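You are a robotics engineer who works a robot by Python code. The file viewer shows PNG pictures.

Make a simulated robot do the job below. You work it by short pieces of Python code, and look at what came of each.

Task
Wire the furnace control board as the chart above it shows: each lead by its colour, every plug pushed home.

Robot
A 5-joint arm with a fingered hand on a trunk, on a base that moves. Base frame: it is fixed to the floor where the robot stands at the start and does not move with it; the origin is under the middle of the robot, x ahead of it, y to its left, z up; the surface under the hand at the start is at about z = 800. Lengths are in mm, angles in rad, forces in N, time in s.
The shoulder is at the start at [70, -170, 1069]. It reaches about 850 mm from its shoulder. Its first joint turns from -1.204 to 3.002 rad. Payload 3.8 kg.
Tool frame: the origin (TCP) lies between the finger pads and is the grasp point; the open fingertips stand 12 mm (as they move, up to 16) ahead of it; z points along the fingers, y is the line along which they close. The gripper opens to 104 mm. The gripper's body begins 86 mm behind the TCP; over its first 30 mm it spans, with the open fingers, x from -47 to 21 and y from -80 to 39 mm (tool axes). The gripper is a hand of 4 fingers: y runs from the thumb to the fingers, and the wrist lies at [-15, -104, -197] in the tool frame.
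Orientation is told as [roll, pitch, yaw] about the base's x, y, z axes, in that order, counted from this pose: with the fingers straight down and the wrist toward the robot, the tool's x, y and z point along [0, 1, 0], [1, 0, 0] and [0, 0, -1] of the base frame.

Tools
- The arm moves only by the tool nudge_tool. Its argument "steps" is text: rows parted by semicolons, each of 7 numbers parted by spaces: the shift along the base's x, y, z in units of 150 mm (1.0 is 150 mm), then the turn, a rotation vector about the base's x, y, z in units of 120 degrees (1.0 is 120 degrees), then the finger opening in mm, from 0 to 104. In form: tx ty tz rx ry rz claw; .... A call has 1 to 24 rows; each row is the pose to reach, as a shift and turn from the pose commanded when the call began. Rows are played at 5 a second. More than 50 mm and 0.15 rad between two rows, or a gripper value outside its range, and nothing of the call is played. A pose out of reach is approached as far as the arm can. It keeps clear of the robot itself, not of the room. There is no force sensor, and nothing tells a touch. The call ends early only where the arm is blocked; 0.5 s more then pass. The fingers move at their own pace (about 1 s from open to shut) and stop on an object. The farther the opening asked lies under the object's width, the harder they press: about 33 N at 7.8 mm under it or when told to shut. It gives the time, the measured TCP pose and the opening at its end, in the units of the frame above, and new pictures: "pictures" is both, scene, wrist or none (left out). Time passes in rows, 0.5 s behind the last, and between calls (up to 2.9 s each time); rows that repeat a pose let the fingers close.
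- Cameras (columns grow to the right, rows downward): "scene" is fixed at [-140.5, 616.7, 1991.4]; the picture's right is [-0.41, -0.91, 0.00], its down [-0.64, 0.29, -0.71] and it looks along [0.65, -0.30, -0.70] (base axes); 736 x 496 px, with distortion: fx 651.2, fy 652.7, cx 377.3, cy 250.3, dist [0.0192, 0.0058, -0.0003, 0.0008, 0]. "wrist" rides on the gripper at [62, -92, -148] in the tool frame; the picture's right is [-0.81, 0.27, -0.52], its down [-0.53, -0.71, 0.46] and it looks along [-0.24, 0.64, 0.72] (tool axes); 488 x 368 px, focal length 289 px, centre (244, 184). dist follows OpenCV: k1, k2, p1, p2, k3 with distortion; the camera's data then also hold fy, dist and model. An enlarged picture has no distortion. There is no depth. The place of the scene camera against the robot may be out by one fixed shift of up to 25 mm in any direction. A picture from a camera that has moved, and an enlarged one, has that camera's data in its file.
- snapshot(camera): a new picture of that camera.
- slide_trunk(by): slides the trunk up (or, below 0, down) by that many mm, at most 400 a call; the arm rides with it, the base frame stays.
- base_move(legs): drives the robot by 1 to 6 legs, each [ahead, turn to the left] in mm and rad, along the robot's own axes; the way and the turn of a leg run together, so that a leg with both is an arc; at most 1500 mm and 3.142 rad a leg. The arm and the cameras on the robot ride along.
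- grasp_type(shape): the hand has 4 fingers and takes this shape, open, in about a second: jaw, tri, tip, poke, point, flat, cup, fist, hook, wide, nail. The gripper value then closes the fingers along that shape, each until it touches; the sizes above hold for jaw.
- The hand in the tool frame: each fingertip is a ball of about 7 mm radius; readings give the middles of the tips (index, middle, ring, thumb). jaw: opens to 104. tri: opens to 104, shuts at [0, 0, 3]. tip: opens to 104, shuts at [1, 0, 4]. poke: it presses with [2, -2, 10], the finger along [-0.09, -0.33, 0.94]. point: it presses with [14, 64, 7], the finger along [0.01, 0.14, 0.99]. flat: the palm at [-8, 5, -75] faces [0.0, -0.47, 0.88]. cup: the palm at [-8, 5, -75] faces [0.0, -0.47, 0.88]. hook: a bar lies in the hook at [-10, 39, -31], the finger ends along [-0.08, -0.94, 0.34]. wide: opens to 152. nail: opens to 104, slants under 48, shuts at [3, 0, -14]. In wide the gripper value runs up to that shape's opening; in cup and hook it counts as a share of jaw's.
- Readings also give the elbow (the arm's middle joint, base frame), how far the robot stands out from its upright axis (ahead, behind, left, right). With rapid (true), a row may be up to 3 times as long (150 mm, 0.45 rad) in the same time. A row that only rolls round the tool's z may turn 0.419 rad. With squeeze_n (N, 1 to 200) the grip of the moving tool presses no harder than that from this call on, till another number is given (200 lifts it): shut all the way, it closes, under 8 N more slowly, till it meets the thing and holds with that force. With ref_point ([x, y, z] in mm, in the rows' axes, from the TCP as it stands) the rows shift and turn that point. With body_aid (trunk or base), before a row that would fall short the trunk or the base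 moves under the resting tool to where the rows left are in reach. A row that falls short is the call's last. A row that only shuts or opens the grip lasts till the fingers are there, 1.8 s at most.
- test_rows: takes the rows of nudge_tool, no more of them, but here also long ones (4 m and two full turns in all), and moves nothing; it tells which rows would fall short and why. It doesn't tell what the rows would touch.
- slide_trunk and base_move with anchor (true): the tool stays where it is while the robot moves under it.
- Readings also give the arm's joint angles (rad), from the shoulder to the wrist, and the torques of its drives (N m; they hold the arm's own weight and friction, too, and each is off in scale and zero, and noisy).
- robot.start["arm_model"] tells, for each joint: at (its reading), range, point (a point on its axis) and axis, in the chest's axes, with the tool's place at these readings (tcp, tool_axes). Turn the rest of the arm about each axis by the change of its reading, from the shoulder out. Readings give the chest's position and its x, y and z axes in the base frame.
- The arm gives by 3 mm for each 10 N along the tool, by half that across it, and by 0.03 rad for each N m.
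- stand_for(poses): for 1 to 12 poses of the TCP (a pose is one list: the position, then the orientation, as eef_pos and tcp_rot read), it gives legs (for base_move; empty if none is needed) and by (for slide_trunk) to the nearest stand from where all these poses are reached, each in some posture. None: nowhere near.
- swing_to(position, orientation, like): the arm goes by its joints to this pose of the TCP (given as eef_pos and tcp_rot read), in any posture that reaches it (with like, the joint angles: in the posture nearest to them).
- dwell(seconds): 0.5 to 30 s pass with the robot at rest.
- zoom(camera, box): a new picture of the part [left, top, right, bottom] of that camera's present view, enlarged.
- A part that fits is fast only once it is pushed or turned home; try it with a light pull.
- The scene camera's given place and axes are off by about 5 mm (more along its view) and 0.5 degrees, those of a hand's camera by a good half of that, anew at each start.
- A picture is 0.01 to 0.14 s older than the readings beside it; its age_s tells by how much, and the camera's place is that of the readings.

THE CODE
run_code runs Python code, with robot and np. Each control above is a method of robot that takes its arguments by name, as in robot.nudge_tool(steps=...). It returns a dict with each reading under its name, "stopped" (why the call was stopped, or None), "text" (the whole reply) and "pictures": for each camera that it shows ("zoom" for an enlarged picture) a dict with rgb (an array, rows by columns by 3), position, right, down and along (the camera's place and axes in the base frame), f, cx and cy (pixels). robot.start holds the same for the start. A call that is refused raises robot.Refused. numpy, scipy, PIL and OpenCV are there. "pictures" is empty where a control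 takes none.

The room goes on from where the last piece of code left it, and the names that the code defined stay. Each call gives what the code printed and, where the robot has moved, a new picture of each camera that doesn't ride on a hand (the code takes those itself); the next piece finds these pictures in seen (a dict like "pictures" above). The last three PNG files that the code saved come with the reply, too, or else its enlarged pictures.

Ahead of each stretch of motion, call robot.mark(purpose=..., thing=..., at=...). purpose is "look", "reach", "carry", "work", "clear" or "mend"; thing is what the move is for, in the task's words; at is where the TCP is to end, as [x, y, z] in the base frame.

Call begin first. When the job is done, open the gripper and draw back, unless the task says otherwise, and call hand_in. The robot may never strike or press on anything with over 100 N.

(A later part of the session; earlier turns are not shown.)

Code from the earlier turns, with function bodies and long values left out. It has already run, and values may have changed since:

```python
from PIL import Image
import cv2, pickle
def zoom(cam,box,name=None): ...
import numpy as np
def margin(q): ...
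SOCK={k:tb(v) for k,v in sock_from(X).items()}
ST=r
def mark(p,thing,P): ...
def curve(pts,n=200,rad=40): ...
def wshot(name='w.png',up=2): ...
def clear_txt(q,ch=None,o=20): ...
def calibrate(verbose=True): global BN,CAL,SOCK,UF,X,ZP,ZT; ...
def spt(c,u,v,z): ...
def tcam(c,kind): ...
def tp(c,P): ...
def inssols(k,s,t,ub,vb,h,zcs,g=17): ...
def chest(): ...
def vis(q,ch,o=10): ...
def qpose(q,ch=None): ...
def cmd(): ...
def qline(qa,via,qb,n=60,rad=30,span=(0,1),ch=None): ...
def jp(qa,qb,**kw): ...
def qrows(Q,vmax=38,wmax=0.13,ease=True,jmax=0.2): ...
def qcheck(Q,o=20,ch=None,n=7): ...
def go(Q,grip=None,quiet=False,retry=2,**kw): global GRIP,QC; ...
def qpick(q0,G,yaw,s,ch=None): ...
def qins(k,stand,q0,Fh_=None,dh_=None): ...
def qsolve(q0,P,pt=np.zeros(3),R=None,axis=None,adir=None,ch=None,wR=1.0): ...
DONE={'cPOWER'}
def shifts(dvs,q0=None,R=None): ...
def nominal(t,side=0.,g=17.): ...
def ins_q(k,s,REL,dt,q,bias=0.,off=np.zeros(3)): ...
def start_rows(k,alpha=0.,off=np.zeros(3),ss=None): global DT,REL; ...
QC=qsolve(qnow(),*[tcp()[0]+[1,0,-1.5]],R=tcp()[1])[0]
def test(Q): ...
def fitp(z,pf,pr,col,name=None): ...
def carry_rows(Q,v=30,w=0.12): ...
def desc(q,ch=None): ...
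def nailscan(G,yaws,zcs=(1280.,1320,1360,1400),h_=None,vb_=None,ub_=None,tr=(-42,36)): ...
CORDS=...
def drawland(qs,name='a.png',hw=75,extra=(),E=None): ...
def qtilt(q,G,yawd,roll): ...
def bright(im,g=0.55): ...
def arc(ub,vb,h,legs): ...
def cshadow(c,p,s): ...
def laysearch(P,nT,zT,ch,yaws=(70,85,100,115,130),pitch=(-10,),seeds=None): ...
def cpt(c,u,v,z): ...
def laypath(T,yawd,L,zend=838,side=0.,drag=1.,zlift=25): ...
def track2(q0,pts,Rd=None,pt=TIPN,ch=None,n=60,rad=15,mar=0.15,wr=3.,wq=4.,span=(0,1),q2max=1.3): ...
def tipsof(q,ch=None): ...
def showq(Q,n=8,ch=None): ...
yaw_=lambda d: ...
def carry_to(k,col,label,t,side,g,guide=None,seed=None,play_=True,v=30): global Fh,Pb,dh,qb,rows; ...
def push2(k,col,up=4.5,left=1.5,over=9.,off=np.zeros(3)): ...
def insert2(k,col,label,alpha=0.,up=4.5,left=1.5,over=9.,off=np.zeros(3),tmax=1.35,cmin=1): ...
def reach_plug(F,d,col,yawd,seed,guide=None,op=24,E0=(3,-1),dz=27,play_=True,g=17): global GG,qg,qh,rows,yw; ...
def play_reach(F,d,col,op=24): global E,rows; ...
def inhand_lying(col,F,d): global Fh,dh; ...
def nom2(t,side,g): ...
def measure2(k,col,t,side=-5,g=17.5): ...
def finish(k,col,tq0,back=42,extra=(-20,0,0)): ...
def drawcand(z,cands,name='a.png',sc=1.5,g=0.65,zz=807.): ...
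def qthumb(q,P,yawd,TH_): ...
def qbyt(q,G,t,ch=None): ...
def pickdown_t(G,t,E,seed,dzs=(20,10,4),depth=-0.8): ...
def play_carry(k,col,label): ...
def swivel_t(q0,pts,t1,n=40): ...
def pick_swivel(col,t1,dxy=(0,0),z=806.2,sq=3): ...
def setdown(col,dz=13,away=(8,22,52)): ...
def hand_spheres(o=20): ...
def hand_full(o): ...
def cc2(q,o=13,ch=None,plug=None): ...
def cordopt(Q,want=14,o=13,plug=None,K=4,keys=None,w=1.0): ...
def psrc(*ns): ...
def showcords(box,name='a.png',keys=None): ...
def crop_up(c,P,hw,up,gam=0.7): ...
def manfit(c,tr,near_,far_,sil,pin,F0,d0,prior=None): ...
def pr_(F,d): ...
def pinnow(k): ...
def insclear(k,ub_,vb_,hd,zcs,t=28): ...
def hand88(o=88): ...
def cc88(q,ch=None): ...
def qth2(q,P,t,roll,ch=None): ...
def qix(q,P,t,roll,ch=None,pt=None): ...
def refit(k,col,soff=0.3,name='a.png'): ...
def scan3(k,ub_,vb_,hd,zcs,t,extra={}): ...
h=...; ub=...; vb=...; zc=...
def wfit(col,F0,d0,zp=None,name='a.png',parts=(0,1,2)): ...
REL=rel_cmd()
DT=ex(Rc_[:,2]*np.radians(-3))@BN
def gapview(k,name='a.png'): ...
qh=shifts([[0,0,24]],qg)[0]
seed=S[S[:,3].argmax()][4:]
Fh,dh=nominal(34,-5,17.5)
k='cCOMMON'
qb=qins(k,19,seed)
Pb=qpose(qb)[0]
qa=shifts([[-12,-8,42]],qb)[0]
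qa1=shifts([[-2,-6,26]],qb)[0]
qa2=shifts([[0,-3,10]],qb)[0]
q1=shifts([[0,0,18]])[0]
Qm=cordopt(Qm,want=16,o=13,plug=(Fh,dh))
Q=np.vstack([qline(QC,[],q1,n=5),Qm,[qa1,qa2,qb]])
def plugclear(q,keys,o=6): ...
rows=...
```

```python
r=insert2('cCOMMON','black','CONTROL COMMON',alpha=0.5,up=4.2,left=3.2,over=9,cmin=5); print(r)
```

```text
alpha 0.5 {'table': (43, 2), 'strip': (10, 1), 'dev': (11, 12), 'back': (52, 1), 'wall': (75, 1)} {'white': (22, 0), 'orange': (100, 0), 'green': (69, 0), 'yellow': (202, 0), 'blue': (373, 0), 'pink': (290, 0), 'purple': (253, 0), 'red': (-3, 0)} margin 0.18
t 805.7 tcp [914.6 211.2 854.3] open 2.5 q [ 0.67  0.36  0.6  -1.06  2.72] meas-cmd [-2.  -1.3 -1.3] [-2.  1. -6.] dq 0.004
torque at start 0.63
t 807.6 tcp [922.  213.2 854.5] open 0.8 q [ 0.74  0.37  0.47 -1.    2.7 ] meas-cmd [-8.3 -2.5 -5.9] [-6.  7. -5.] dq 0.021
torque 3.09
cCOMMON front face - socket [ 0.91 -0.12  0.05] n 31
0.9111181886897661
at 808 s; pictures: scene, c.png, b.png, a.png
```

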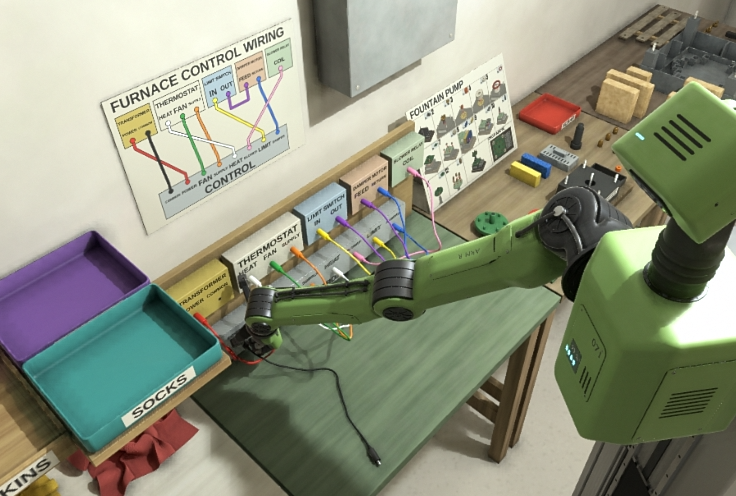

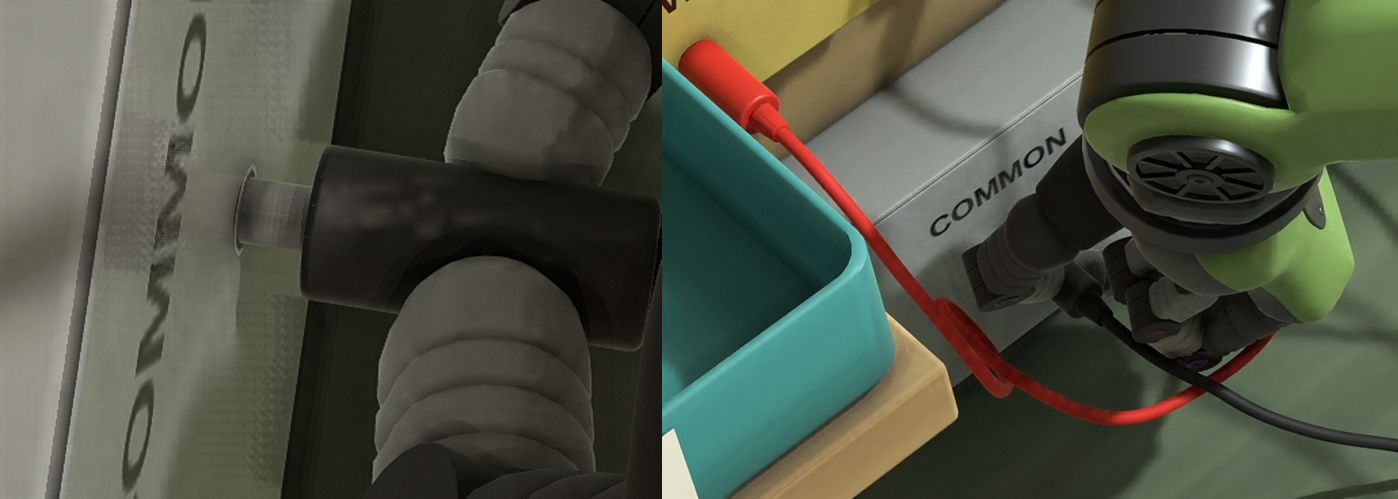

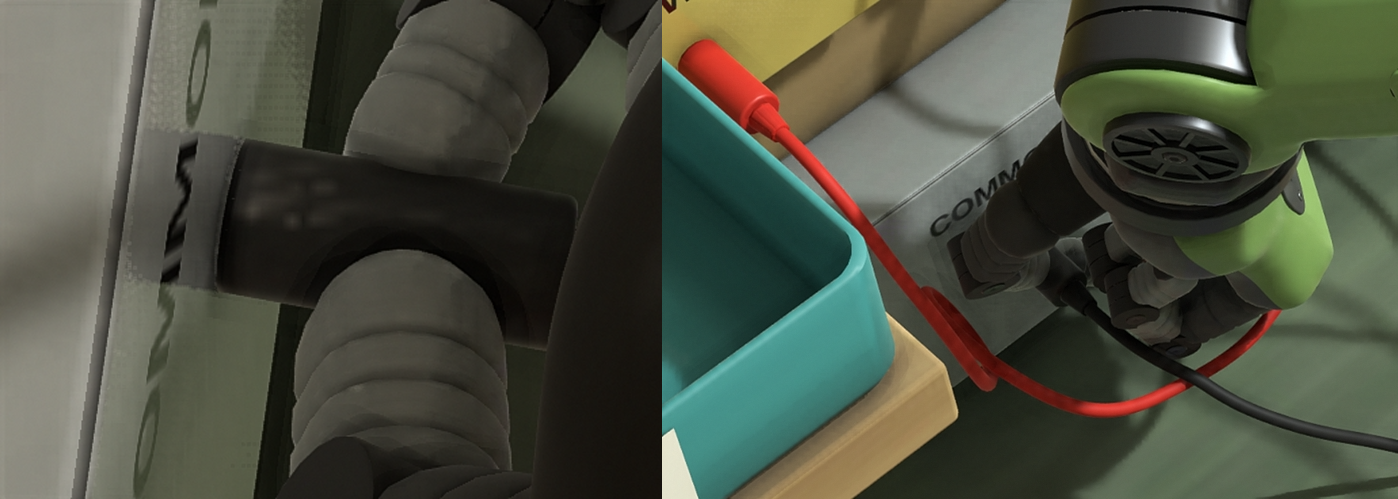

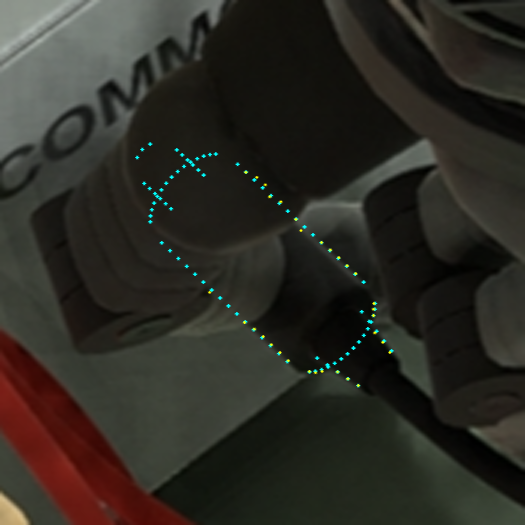

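```python
qn=ins_q(k,0,REL,DT,QC)
for bk,e_ in ((10,(-8,2,34)),(16,(-8,4,32)),(10,(-14,2,36))):
    P0,R0=qpose(qn); P=P0-R0[:,2]*bk+np.array(e_); qr=qsolve(qn,P,R=R0)[0]; Q=qline(qn,[],qr,n=9)
    print(bk,e_,(P-P0).round(0),desc(qr)); print('  ',[(plugclear(q,['cPOWER'],24)['cPOWER'][0],plugclear(q,['cCOMMON'],24)['cCOMMON'][0],int(cc2(q,24)['white'].min()),int(cc2(q,24)['red'].min()),clear_txt(q,o=24).get('dev',(99,))[0]) for q in Q])
```

```text
10 (-8, 2, 34) [-13.  -3.  41.] [908. 209. 897.] xaz -26 t 22 ytilt -38 q [ 0.57  0.38  0.93 -1.3   2.74]
   [(np.float64(4.6), np.float64(2.9), 22, -3, 11), (np.float64(3.0), np.float64(3.2), 22, -1, 13), (np.float64(3.1), np.float64(2.7), 22, 3, 16), (np.float64(4.6), np.float64(3.9), 22, 5, 18), (np.float64(7.4), np.float64(6.3), 23, 7, 20), (np.float64(11.0), np.float64(9.6), 21, 10, 22), (np.float64(15.2), np.float64(13.6), 18, 14, 24), (np.float64(19.7), np.float64(17.9), 15, 19, 26), (np.float64(24.5), np.float64(22.6), 12, 24, 28)]
16 (-8, 4, 32) [-16.  -4.  43.] [905. 208. 899.] xaz -26 t 22 ytilt -38 q [ 0.55  0.38  0.96 -1.32  2.75]
   [(np.float64(4.6), np.float64(2.9), 22, -3, 11), (np.float64(3.1), np.float64(3.2), 22, -1, 14), (np.float64(3.3), np.float64(3.0), 22, 3, 17), (np.float64(5.2), np.float64(4.5), 22, 5, 19), (np.float64(8.3), np.float64(7.3), 23, 7, 22), (np.float64(12.4), np.float64(11.0), 19, 11, 24), (np.float64(17.1), np.float64(15.5), 16, 16, 27), (np.float64(22.2), np.float64(20.3), 13, 21, 29), (np.float64(27.5), np.float64(25.5), 11, 26, 32)]
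10 (-14, 2, 36) [-19.  -3.  43.] [902. 209. 899.] xaz -26 t 22 ytilt -38 q [ 0.55  0.38  0.98 -1.33  2.75]
   [(np.float64(4.6), np.float64(2.9), 22, -3, 11), (np.float64(3.3), np.float64(3.1), 22, -1, 14), (np.float64(4.0), np.float64(2.7), 23, 3, 17), (np.float64(5.9), np.float64(4.1), 23, 5, 20), (np.float64(9.3), np.float64(6.8), 23, 8, 23), (np.float64(13.5), np.float64(10.7), 20, 12, 26), (np.float64(18.4), np.float64(15.3), 17, 16, 29), (np.float64(23.6), np.float64(20.3), 14, 21, 32), (np.float64(29.0), np.float64(25.5), 12, 26, 34)]
at 808 s; pictures: none, as the robot has not moved
```

```python
print(finish('cCOMMON','black',0.63,8,(-6,3,35)))
zk=zoom('scene',[250,345,430,480],'a.png'); z=zoom('scene',[345,430,405,480],'c.png')
```

```text
t 809.0 tcp [919.1 211.  853.3] open 1.9 q [ 0.68  0.37  0.57 -1.03  2.72] meas-cmd [ 1.6 -1.5 -1.5] [ 6. -2. -4.] dq 0.028
cCOMMON front face - socket [-0.   -0.04  0.01] n 27
pull torque change -1.28
{'table': (79, 2), 'strip': (24, 1), 'dev': (29, 12), 'back': (66, 1)} 0.22
t 811.1 tcp [907.3 209.6 895.7] open 24.1 q [ 0.56  0.38  0.94 -1.29  2.75] meas-cmd [ 0.  -1.8  0.4] [ 2. -3.  4.] dq 0.01
cCOMMON front face - socket [ 0.03  0.14 -0.1 ] n 43
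True
at 811 s; pictures: scene, b.png, a.png, c.png
```

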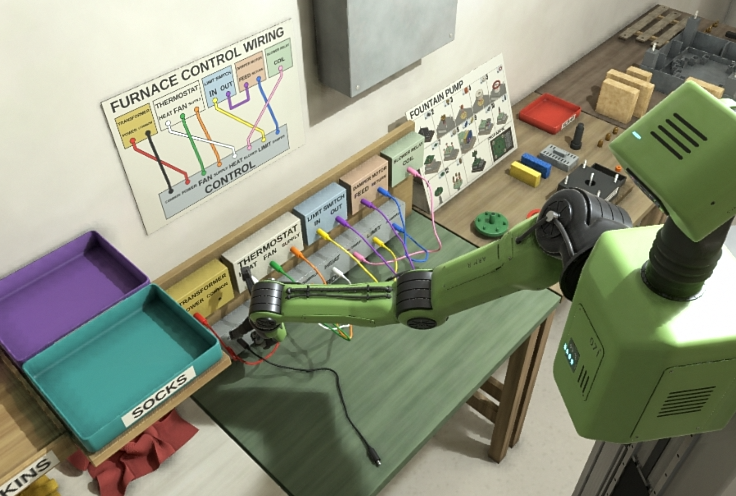

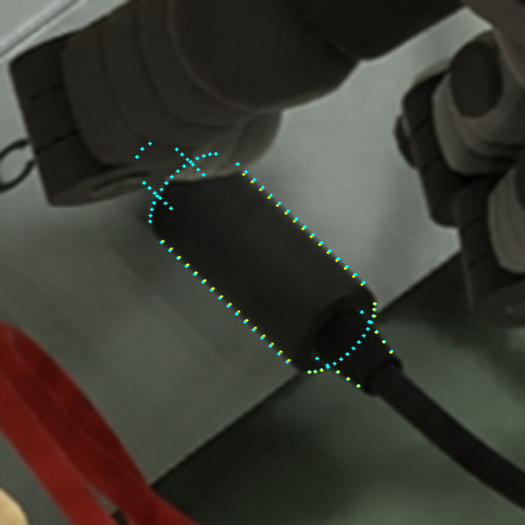

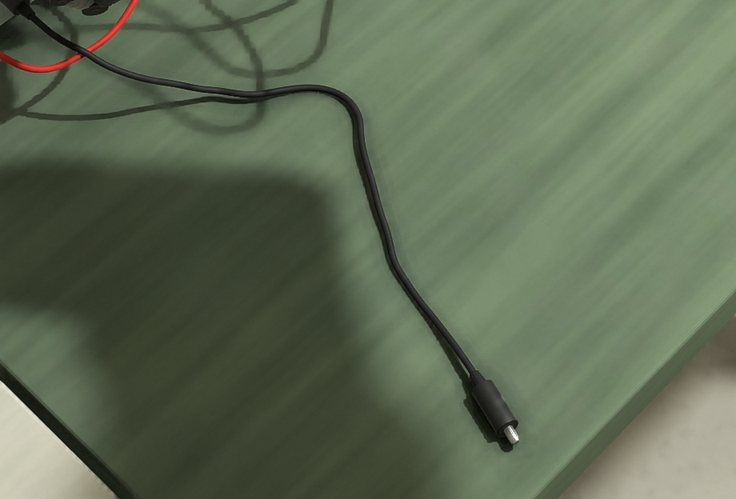

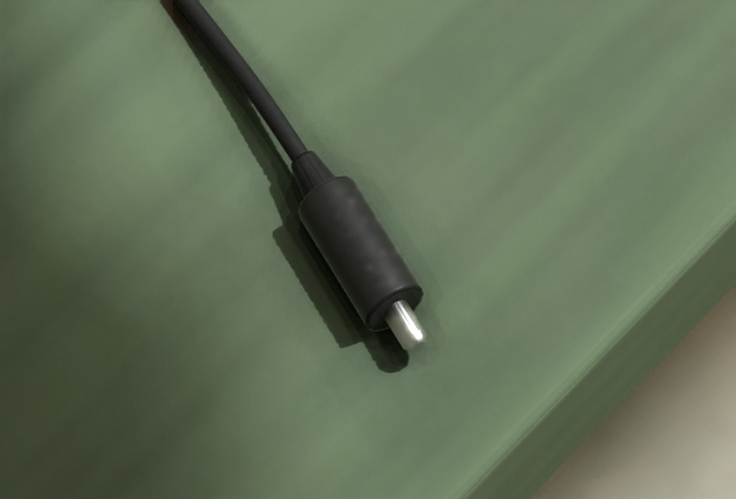

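```python
FK1,dK1=fitp(z,(396,308),(325,197),'black','a.png')[:2]
G=FK1-17.5*dK1; nailscan(G,[150,158,165,172,178],zcs=(zc,))
CB=np.array([spt(zk,*p) for p in [(30,15,864),(90,55,855),(150,80,832),(250,95,806),(320,88,803),(355,110,803),(372,190,803),(395,265,803),(470,370,805)]]); print(CB.round(0))
for y_ in (160,168):
    q,t=qpick(np.array([-0.3,0.15,1.8,-0.6,-0.2]),np.r_[G[:2],806],np.radians(y_),1); P,R=qpose(q); print(y_,t,margin(q).round(2),'cam',(P+R@[65,-99,-156]).round(0),'wrist',(P+R@[-15,-104,-197]).round(0))
scan3('tCOMMON',ub,vb,np.degrees(h),[zc],26)
```

```text
F [537.779 184.482 807.636] yaw,pitch [162.9   0.1] [] sd [0.09 0.09 0.17] [0.3 0.5] n [52] rms 0.34
  yaw150: z1380/t-9a/m0.2/[-0.3  0.1  1.8 -0.8 -0.1]
  yaw158: z1380/t-15a/m0.2/[-0.3  0.1  1.8 -0.8 -0.3]
  yaw165: z1380/t-20a/m0.2/[-0.4  0.1  1.8 -0.7 -0.5]
  yaw172: z1380/t-27a/m0.2/[-0.4  0.   1.8 -0.6 -0.6]
  yaw178: z1380/t-34a/m0.2/[-0.4  0.   1.8 -0.5 -0.8]
[[897. 207. 864.]
 [856. 198. 855.]
 [831. 177. 832.]
 [796. 133. 806.]
 [771. 100. 803.]
 [744.  97. 803.]
 [698. 129. 803.]
 [653. 154. 803.]
 [577. 172. 805.]]
160 -16.27685538900908 0.23 cam [427. 121. 924.] wrist [487.  94. 986.]
168 -23.077726380795884 0.22 cam [423. 107. 912.] wrist [479.  90. 981.]
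tCOMMON vb2 h52.28954546660771: z1380 r33 m0.40 dev13 whi13 red23
at 811 s; pictures: a.png
```

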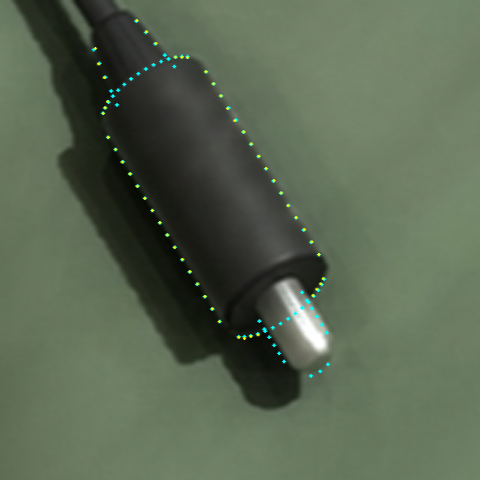

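```python
CORDS['black']=curve([SOCK['cCOMMON']]+list(CB[:-1])+[[600,167,803]],100,10)
reach_plug(FK1,dK1,'black',156,[-0.3,0.1,1.8,-0.8,-0.25],guide=[[850,197,915],[760,188,918],[640,180,900]],play_=False,E0=(1.5,0),g=17.5)
qh2=shifts([[0,0,28]],qh)[0]; Qm=cordopt(jp(QC,qh2,guide=[[850,197,915],[760,188,918],[640,180,900]],wg=2,o=24,cl=26),want=16,o=24)
Q=np.vstack([Qm,qline(qh2,[],qh,n=6)]); qcheck(Q,o=24); rows=qrows(Q,38,0.145); print(len(rows),test(rows[:24]))
print([(min((int(v.min()),k_[:3]) for k_,v in cc2(q,24).items())) for q in rows])
```

```text
margins [0.79 0.25 0.49 0.62 0.26] clear {'table': (25, 0), 'strip': (24, 1), 'dev': (29, 12), 'back': (66, 1)} path [(907, 211, 895), (848, 199, 909), (786, 191, 914), (723, 186, 910), (661, 182, 897), (604, 179, 873), (561, 177, 819)]
t -13.3 {'white': (12, 5), 'orange': (66, 16), 'green': (31, 14), 'yellow': (171, 16), 'blue': (357, 18), 'pink': (286, 9), 'purple': (216, 18), 'red': (20, 10), 'black': (25, 0)} down {'white': (246, 0), 'orange': (205, 0), 'green': (197, 0), 'yellow': (305, 0), 'blue': (442, 0), 'pink': (435, 0), 'purple': (331, 0), 'red': (253, 0), 'black': (36, 0)}
26 ([], 'every row is in reach')
clearance before [15  7 14 22 40 55 72 91 97 86 74 66] after [15 18 21 25 34 51 72 94 98 86 74 65]
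margins [0.79 0.25 0.49 0.59 0.26] clear {'table': (25, 0), 'strip': (24, 1), 'dev': (29, 12), 'back': (66, 1)} path [(907, 211, 895), (836, 196, 908), (774, 184, 916), (695, 186, 905), (629, 180, 885), (571, 176, 852), (561, 177, 819)]
24 ([], 'every row is in reach')
[(13, 'whi'), (18, 'whi'), (15, 'red'), (22, 'whi'), (23, 'whi'), (24, 'whi'), (26, 'whi'), (29, 'whi'), (36, 'whi'), (42, 'gre'), (50, 'gre'), (62, 'gre'), (76, 'gre'), (90, 'gre'), (101, 'gre'), (97, 'bla'), (91, 'bla'), (85, 'bla'), (79, 'bla'), (72, 'bla'), (67, 'bla'), (63, 'bla'), (53, 'bla'), (45, 'bla')]
at 811 s; pictures: scene
```

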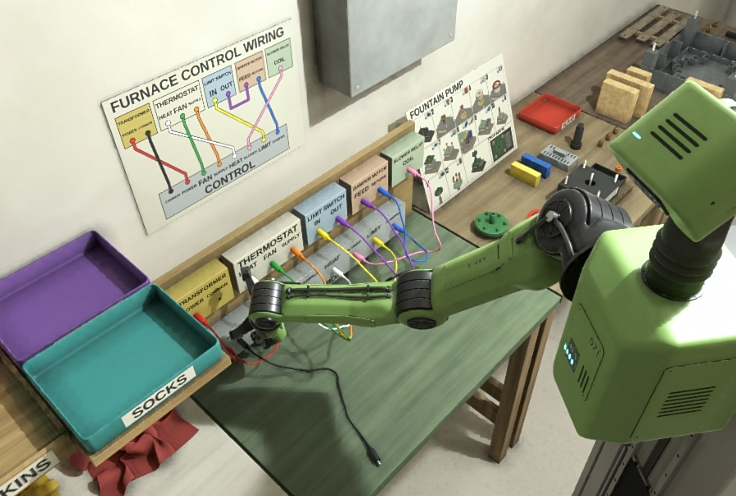

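```python
play_reach(FK1,dK1,'black')
```

```text
t 816.3 tcp [560.2 178.1 818. ] open 24.1 q [-0.35  0.07  1.89 -0.87 -0.27] meas-cmd [-1.1  0.5 -1.6] [-2.  2.  2.] dq 0.005
F [535.184 183.718 807.721] yaw,pitch [163.5   0.3] [] sd [0.1  0.1  0.16] [0.4 0.5] n [45] rms 0.73
reading error [ 2.6  0.6 -0. ] true-cmd [ 1.5  1.2 -1.6]
pick t -13.1
at 816 s; pictures: scene, b.png, a.png
```

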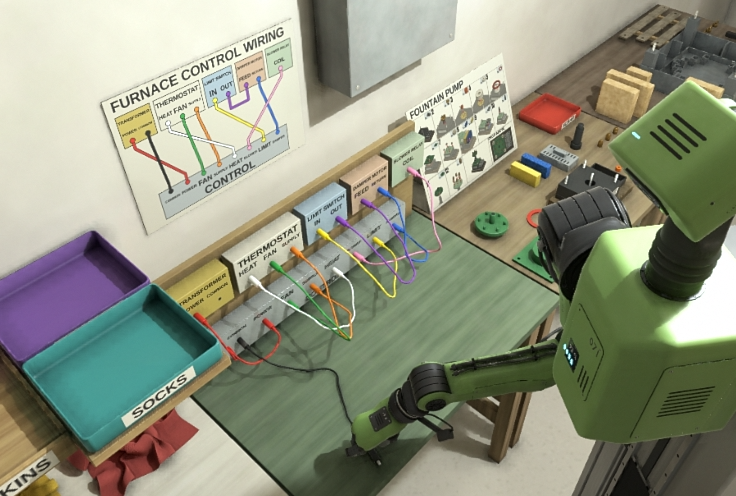

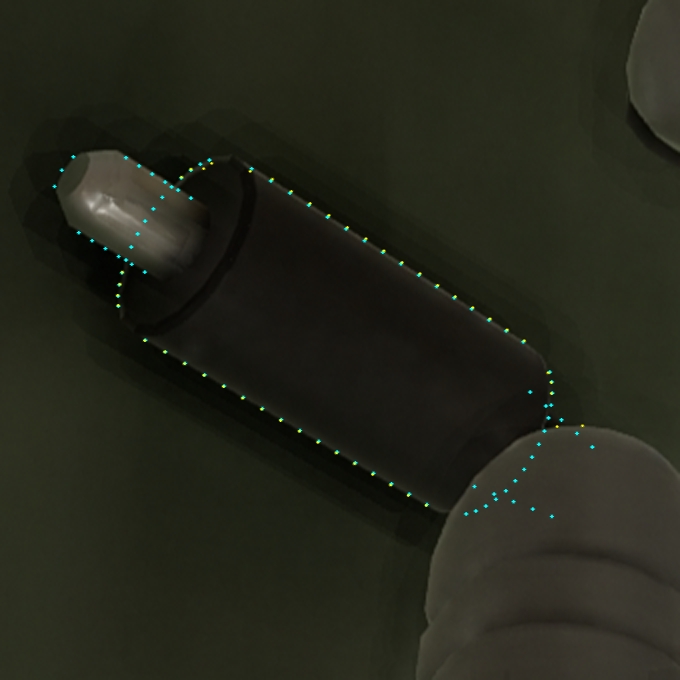

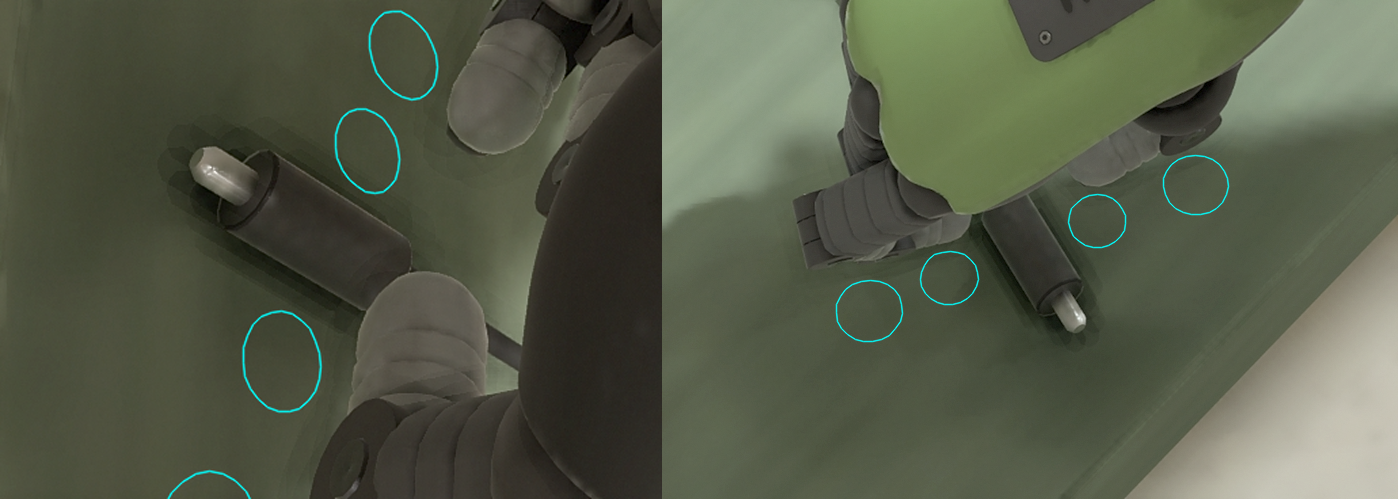

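```python
t_,s_,g_=pick_swivel('black',29,(30,6)); print(ST['fingertips'])
```

```text
t 818.7 tcp [557.7 178.9 793.5] open 12.4 q [-0.34  0.06  1.79 -0.77 -0.28] meas-cmd [-0.5  2.5  1.7] [ 8. -3.  1.] dq 0.006
swivel ends at yaw 104.1 margin 0.24 {'white': (191, 9), 'orange': (145, 9), 'green': (137, 9), 'yellow': (262, 9), 'blue': (401, 9), 'pink': (383, 9), 'purple': (295, 9), 'red': (223, 9), 'black': (9, 9)}
12 ([], 'every row is in reach')
t 821.6 tcp [581.4 189.  792.9] open 10.7 q [-0.36  0.17  1.68 -0.52  0.96] meas-cmd [-0.9 -0.   0.3] [ 6. -5. -1.] dq 0.009
F [579.81 201.3  808.02] yaw,pitch [106.8   1.5] scene off [ 2.65 -0.14] sd [0.1  0.06 0.15] [0.3 0.5] n [45, 40] rms 1.1
in tool [18.1  1.6 -7.2]
t,side,grip (np.float64(27.8), np.float64(-2.7), np.float64(-17.2))
[[3.1, 10.6, -14.1], [-9.0, -4.0, -53.4], [-25.2, -6.3, -61.3], [3.1, -14.9, -16.0]]
at 822 s; pictures: scene, a.png
```

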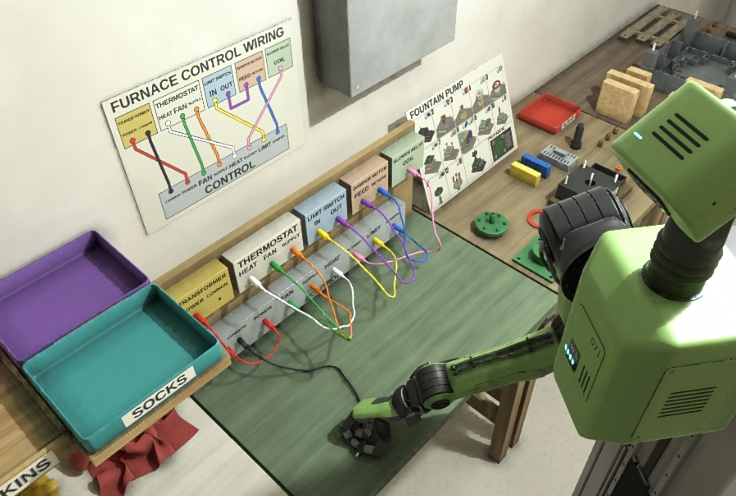

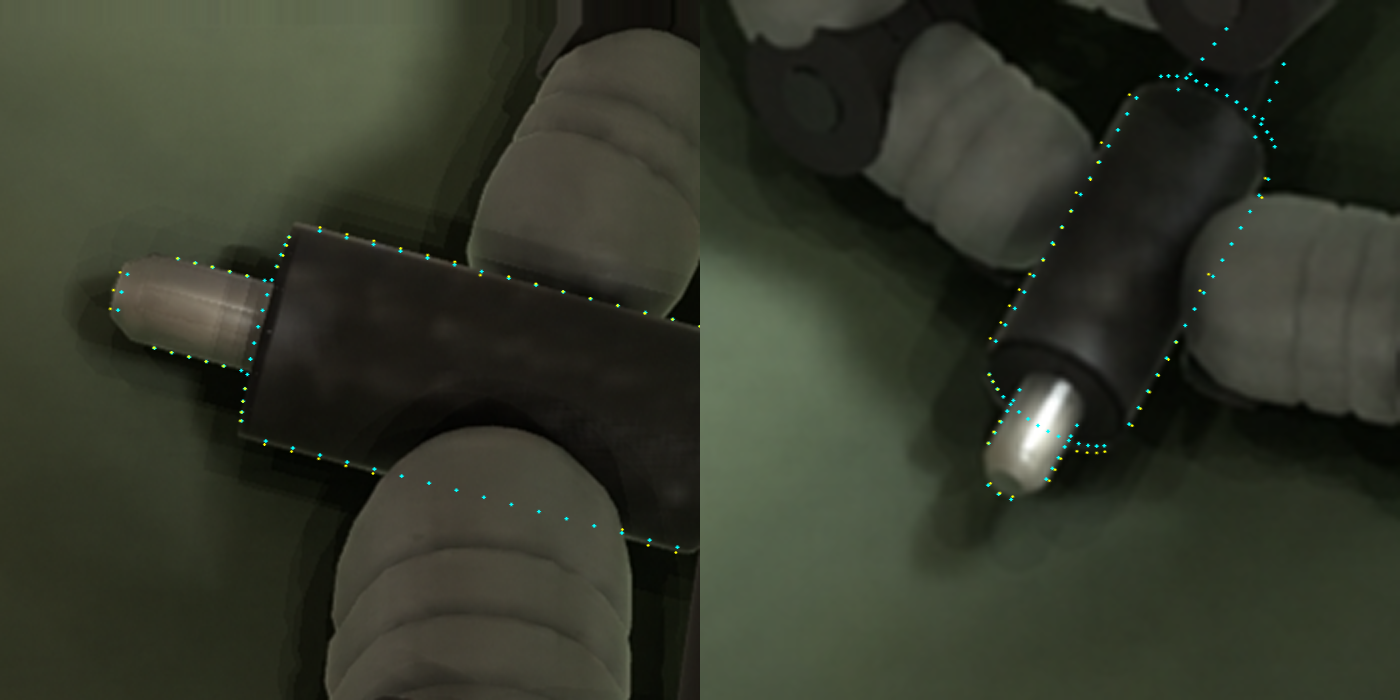

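```python
CORDS.pop('black'); k='tCOMMON'; Fh,dh=nominal(25.5,-5,17.5)
S=inssols(k,1,26,ub,vb,h,np.array([zc])); S=S[S[:,2]==0]; qb=qins(k,22,S[S[:,3].argmax()][4:]); Pb=qpose(qb)[0]
print(desc(qb),clear_txt(qins(k,0,qb),o=13),plugclear(qins(k,0,qb),['hHEAT','tPOWER']),vis(qb,chest()))
q1=shifts([[0,0,18]])[0]; q2=shifts([-BN*18],qb)[0]
Q=np.vstack([qline(QC,[],q1,n=6),jp(q1,q2,guide=[[615,190,895],[700,203,978],[810,222,1010]],wg=3,o=13,cl=25),qline(q2,[],qb,n=8)]); qcheck(Q,o=13)
rows=carry_rows(Q,30); r=test([QC]+rows[:23]); cl2=[min((int(v.min()),k_[:3]) for k_,v in cc2(q,13,plug=(Fh,dh)).items()) for q in rows]; print(len(rows),r,cl2)
if not r[0] and min(cl2)[0]>6 and len(rows)<=23:
    mark('carry','black plug to TRANSFORMER COMMON',Pb); go([QC]+rows,0,squeeze_n=13); measure2(k,'black',25,side=-5,g=17.5)
```

```text
[ 898.  229. 1004.] xaz -18 t 19 ytilt -32 q [ 0.7   0.4   1.13 -1.72  2.56] {'dev': (10, 1), 'back': (52, 1), 'wall': (60, 12), 'shelf': (53, 11)} {'hHEAT': (np.float64(10.9), 3), 'tPOWER': (np.float64(23.0), 15)} [-5, 4, 5]
margins [0.77 0.34 0.43 0.19 0.42] clear {'table': (-1, 0), 'dev': (32, 1), 'back': (74, 1), 'shelf': (52, 11)} path [(582, 189, 792), (603, 190, 860), (643, 194, 918), (696, 202, 964), (760, 213, 993), (829, 223, 1005), (897, 229, 1003)]
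21 ([], 'every row is in reach') [(132, 'gre'), (132, 'gre'), (127, 'gre'), (121, 'gre'), (116, 'gre'), (113, 'gre'), (111, 'gre'), (109, 'gre'), (110, 'gre'), (110, 'gre'), (108, 'gre'), (102, 'gre'), (90, 'red'), (76, 'red'), (63, 'red'), (54, 'red'), (50, 'red'), (39, 'whi'), (29, 'red'), (20, 'whi'), (15, 'whi')]
t 826.3 tcp [ 896.3  228.6 1003.2] open 8.2 q [ 0.69  0.39  1.13 -1.72  2.56] meas-cmd [-1.6 -0.5 -0.4] [1. 3. 6.] dq 0.005
tCOMMON off mm [ 1.9  -0.96] score 0.61 dist 175
pose fix [1.5  1.33 0.32] [-0.1  0.   0.5] rms 0.73 ['tCOMMON']
F [ 911.68  220.64 1016.04] yaw,pitch [-3.7  4.1] scene off [-0.34 -0.07] sd [0.04 0.03 0.47] [0.1 0.8] n [53, 30] rms 1.13
in hand [19.2   0.12 -8.22] t 19.5 side -3.6 grip at -17.6 axis-tips [0.  2.6 0.4]
pin tip - socket [-13.38  -4.98   2.  ]  front face - socket [-22.24  -4.41   1.36]
at 827 s; pictures: scene, s.png, a.png
```

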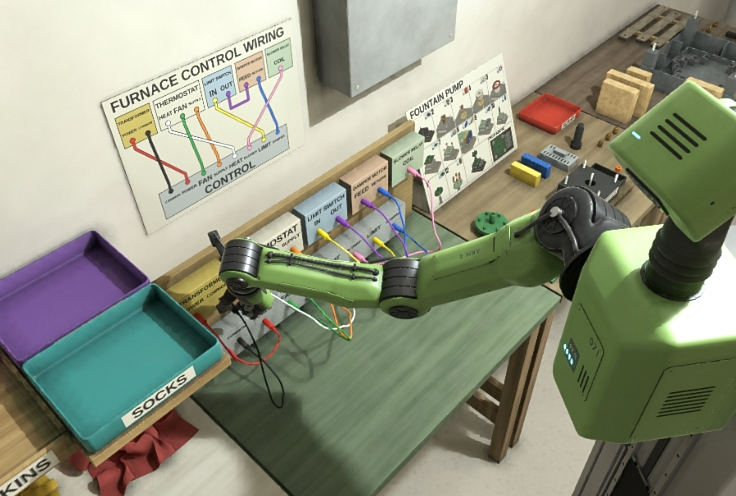

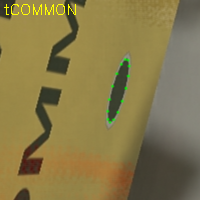

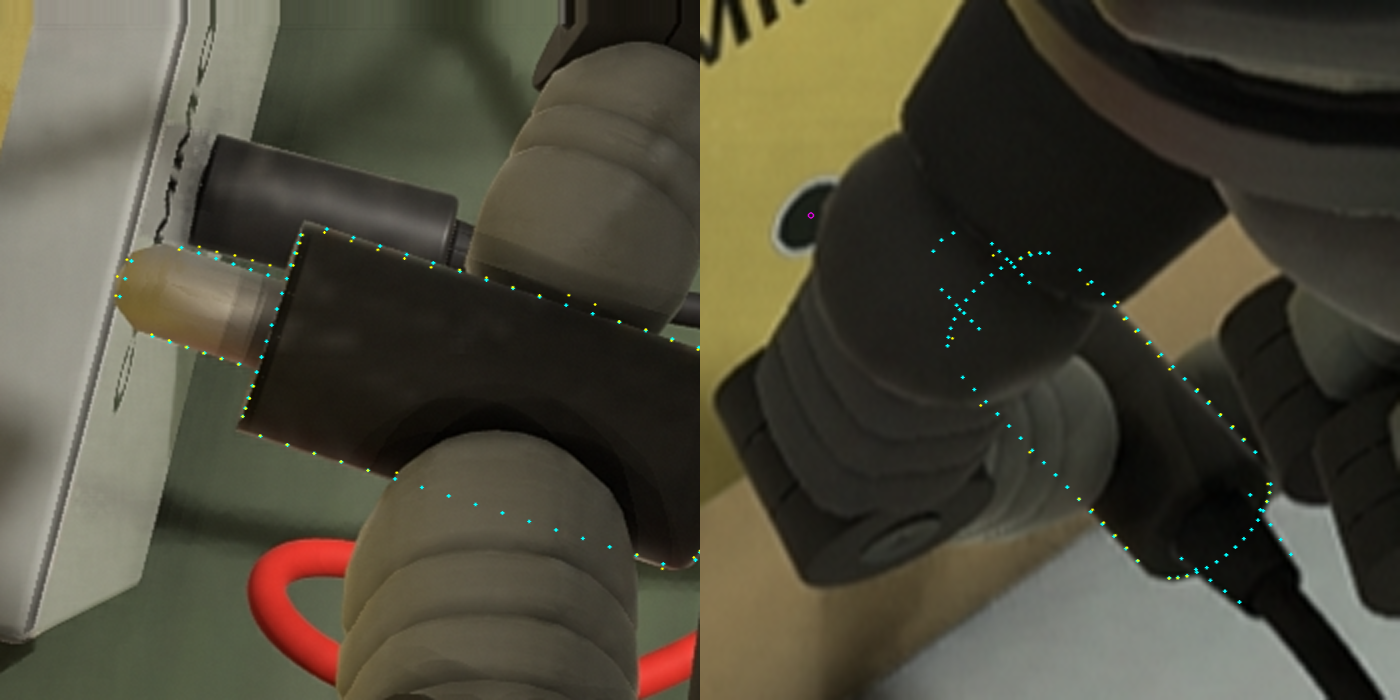

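```python
rows=start_rows(k,0.15,ss=[13.5,11,8.8,6.5,4.6]); qf=ins_q(k,-1,REL,DT,rows[-1]); pc=plugclear(qf,['hHEAT','tPOWER']); print(desc(qf),pc)
if min(v[0] for v in pc.values())>5: r=insert2(k,'black','TRANSFORMER COMMON',alpha=0.15,up=3.4,left=3.0,over=8.5,cmin=4); print(r)
```

```text
at flush {'dev': (10, 1), 'back': (52, 1), 'wall': (49, 12), 'shelf': (48, 11)} margin 0.29
[ 920.  232. 1003.] xaz -14 t 16 ytilt -30 q [ 0.83  0.41  0.89 -1.65  2.45] {'hHEAT': (np.float64(13.5), 3), 'tPOWER': (np.float64(19.2), 15)}
alpha 0.1 {'dev': (10, 1), 'back': (52, 1), 'wall': (49, 12), 'shelf': (48, 11)} {'white': (14, 0), 'orange': (129, 0), 'green': (72, 0), 'yellow': (207, 0), 'blue': (401, 0), 'pink': (349, 0), 'purple': (263, 0), 'red': (29, 0)} margin 0.29
t 828.6 tcp [ 910.6  230.6 1002.4] open 8.9 q [ 0.8   0.4   0.94 -1.68  2.46] meas-cmd [-3.7 -1.7 -0.5] [-4.  0. -0.] dq 0.015
torque at start 0.54
t 830.2 tcp [ 920.6  232.7 1003.1] open 7.2 q [ 0.84  0.4   0.86 -1.63  2.45] meas-cmd [-6.8 -2.5 -3.4] [-2. -2. -5.] dq 0.024
torque 2.62
tCOMMON front face - socket [ 0.83 -0.25  0.1 ] n 31
0.8270969001973053
at 830 s; pictures: scene, c.png, b.png, a.png
```

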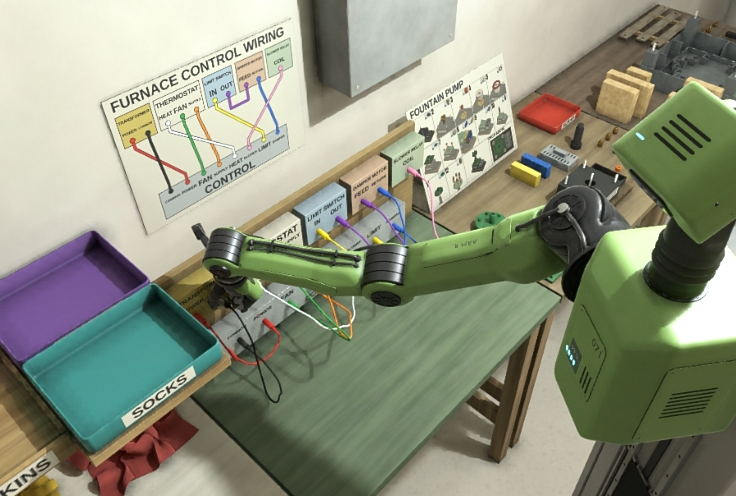

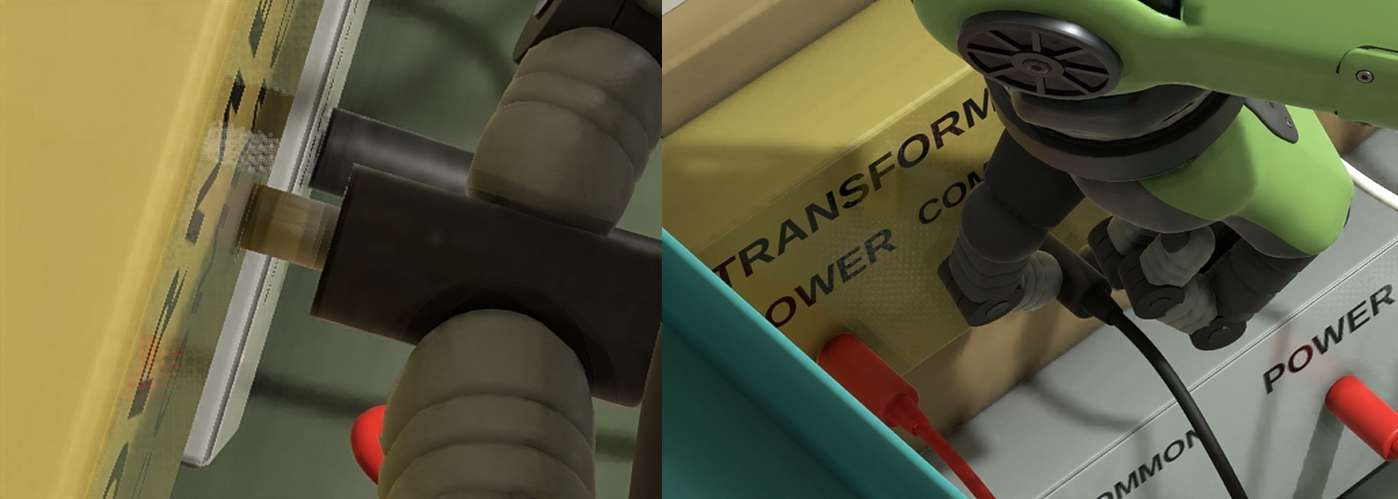

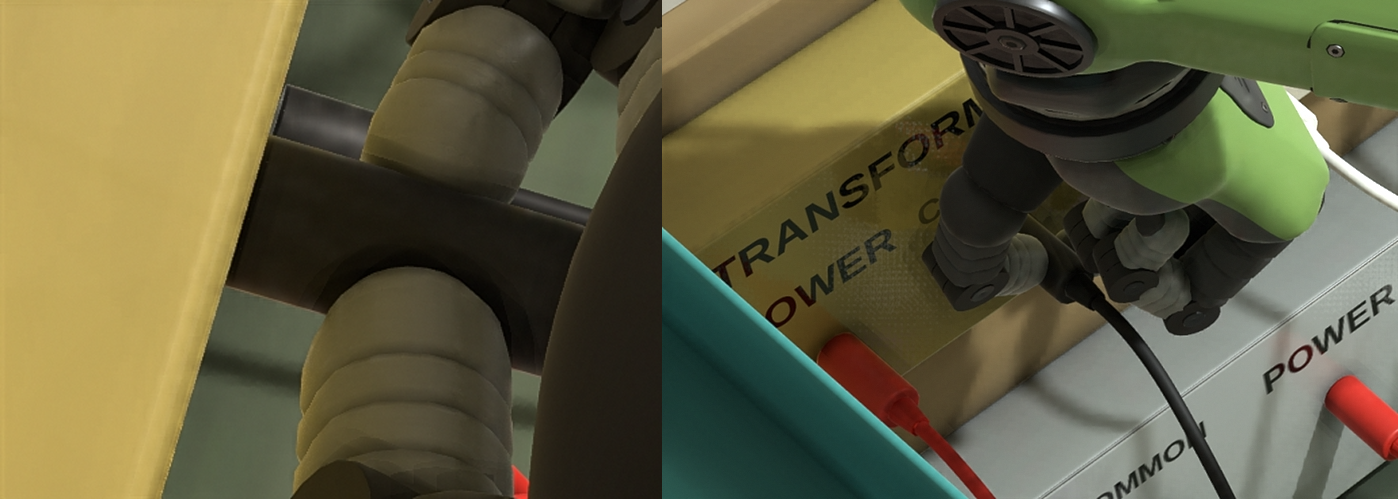

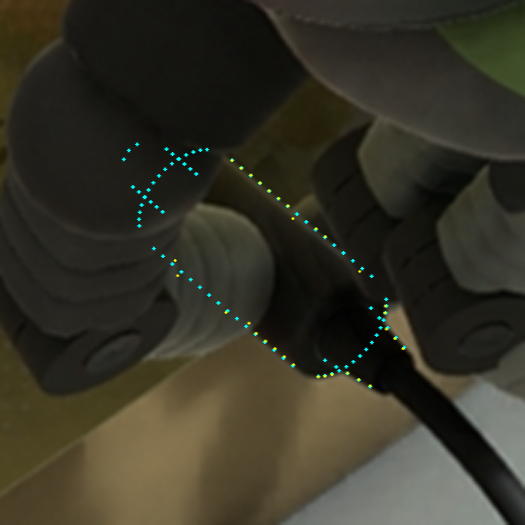

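```python
w=tcam(wshot('b.png',2),'w'); ims=[]; print(w['o'])
for kk in ('tCOMMON','tPOWER','hHEAT','hFAN','cPOWER','cCOMMON','cFAN','cSUPPLY'):
    x,y=tp(w,SOCK[kk]-BN*3-np.array([1.5,1.3,0.3])); print(kk,round(x),round(y))
    if 12<x<476 and 10<y<358:
        zz_=robot.zoom(camera='wrist',box=[int(max(x-20,0)),int(max(y-15,0)),int(min(x+20,488)),int(min(y+15,368))])['pictures']['zoom']; im=np.ascontiguousarray(cv2.resize(bright(zz_['rgb'],0.6),(440,330))); cv2.putText(im,kk,(5,20),0,0.7,(255,255,0),2); ims.append(im)
while len(ims)%3: ims.append(np.zeros_like(ims[0]))
Image.fromarray(np.vstack([np.hstack(ims[i:i+3]) for i in range(0,len(ims),3)])).save('a.png')
qn=ins_q(k,0,REL,DT,QC); P0,R0=qpose(qn); P=P0-R0[:,2]*16+np.array([-18,3,20]); qr=qsolve(qn,P,R=R0)[0]; Q=qline(qn,[],qr,n=7)
print((P-P0).round(0),margin(Q).min(),[(plugclear(q,['hHEAT'],24)['hHEAT'][0],plugclear(q,['tCOMMON'],24)['tCOMMON'][0],plugclear(q,['tPOWER'],24)['tPOWER'][0],int(cc2(q,24)['white'].min())) for q in Q])
```

```text
[ 933.368  229.942 1190.664]
tCOMMON 237 221
tPOWER 208 319
hHEAT 271 105
hFAN 293 29
cPOWER 255 150
cCOMMON 238 209
cFAN 271 94
cSUPPLY 286 43
[-24.  -4.  33.] 0.16671563379556553 [(np.float64(5.6), np.float64(3.0), np.float64(16.7), 9), (np.float64(5.7), np.float64(3.1), np.float64(21.4), 8), (np.float64(8.0), np.float64(3.5), np.float64(26.3), 10), (np.float64(11.8), np.float64(5.7), np.float64(31.3), 14), (np.float64(16.7), np.float64(9.8), np.float64(36.5), 19), (np.float64(22.2), np.float64(14.9), np.float64(42.0), 24), (np.float64(28.1), np.float64(20.6), np.float64(47.8), 29)]
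at 830 s; pictures: b.png, a.png
```

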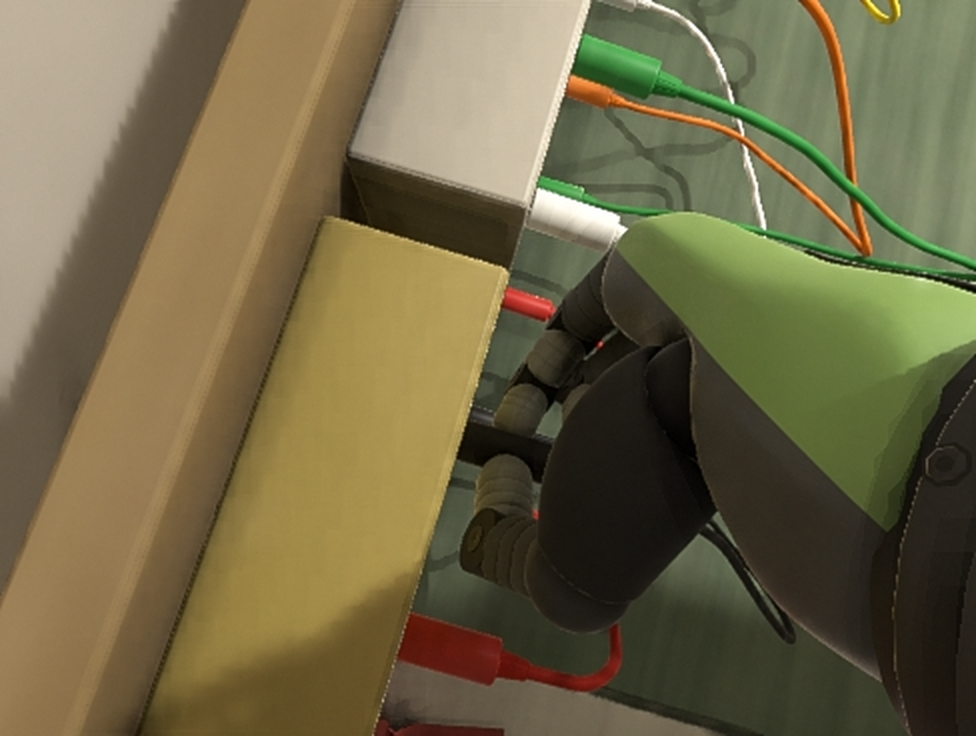

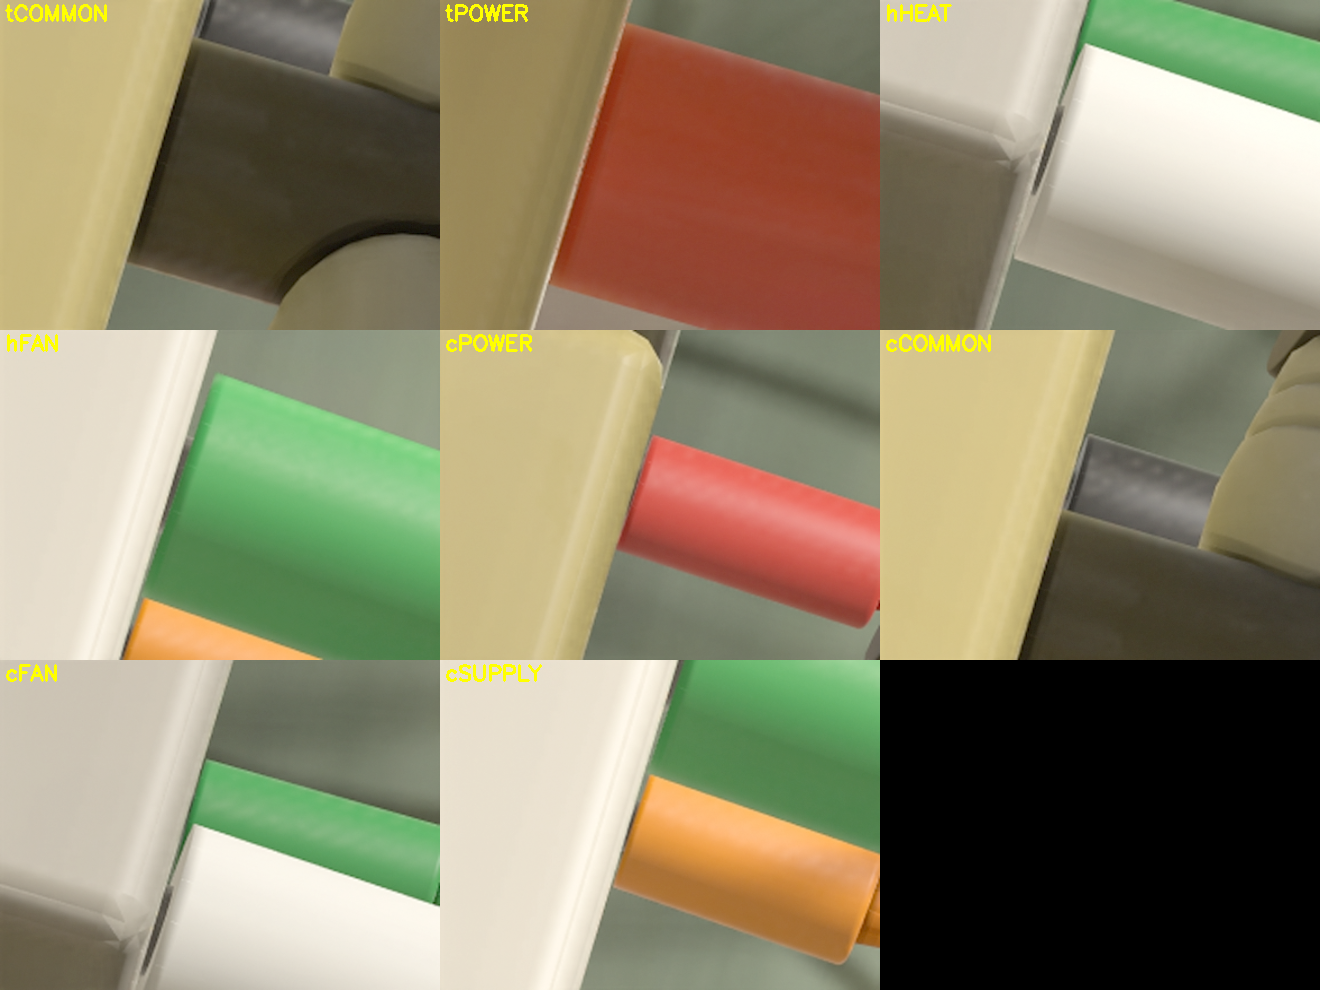

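```python
print(finish('tCOMMON','black',0.54,16,(-18,3,20))); gapview('tCOMMON','a.png'); print(len(DONE),desc(QC))
```

```text
t 831.4 tcp [ 918.1  231.3 1001.4] open 7.8 q [ 0.81  0.4   0.91 -1.65  2.46] meas-cmd [ 2.  -0.7 -2. ] [ 2. -3. -5.] dq 0.015
tCOMMON front face - socket [ 0.21  0.1  -0.05] n 32
pull torque change -1.11
{'dev': (37, 1), 'back': (79, 1), 'wall': (78, 12), 'shelf': (53, 11)} 0.16
t 833.6 tcp [ 891.6  226.8 1034. ] open 23.2 q [ 0.74  0.4   1.16 -1.84  2.48] meas-cmd [-0.8 -1.  -2.5] [-1. -1. -2.] dq 0.008
tCOMMON front face - socket [-0.1   0.09 -0.06] n 30
True
angle 8.3 px/mm 30.9
18 [ 892.  228. 1037.] xaz -14 t 17 ytilt -29 q [ 0.75  0.41  1.16 -1.85  2.47]
at 834 s; pictures: scene, c.png, b.png, a.png
```

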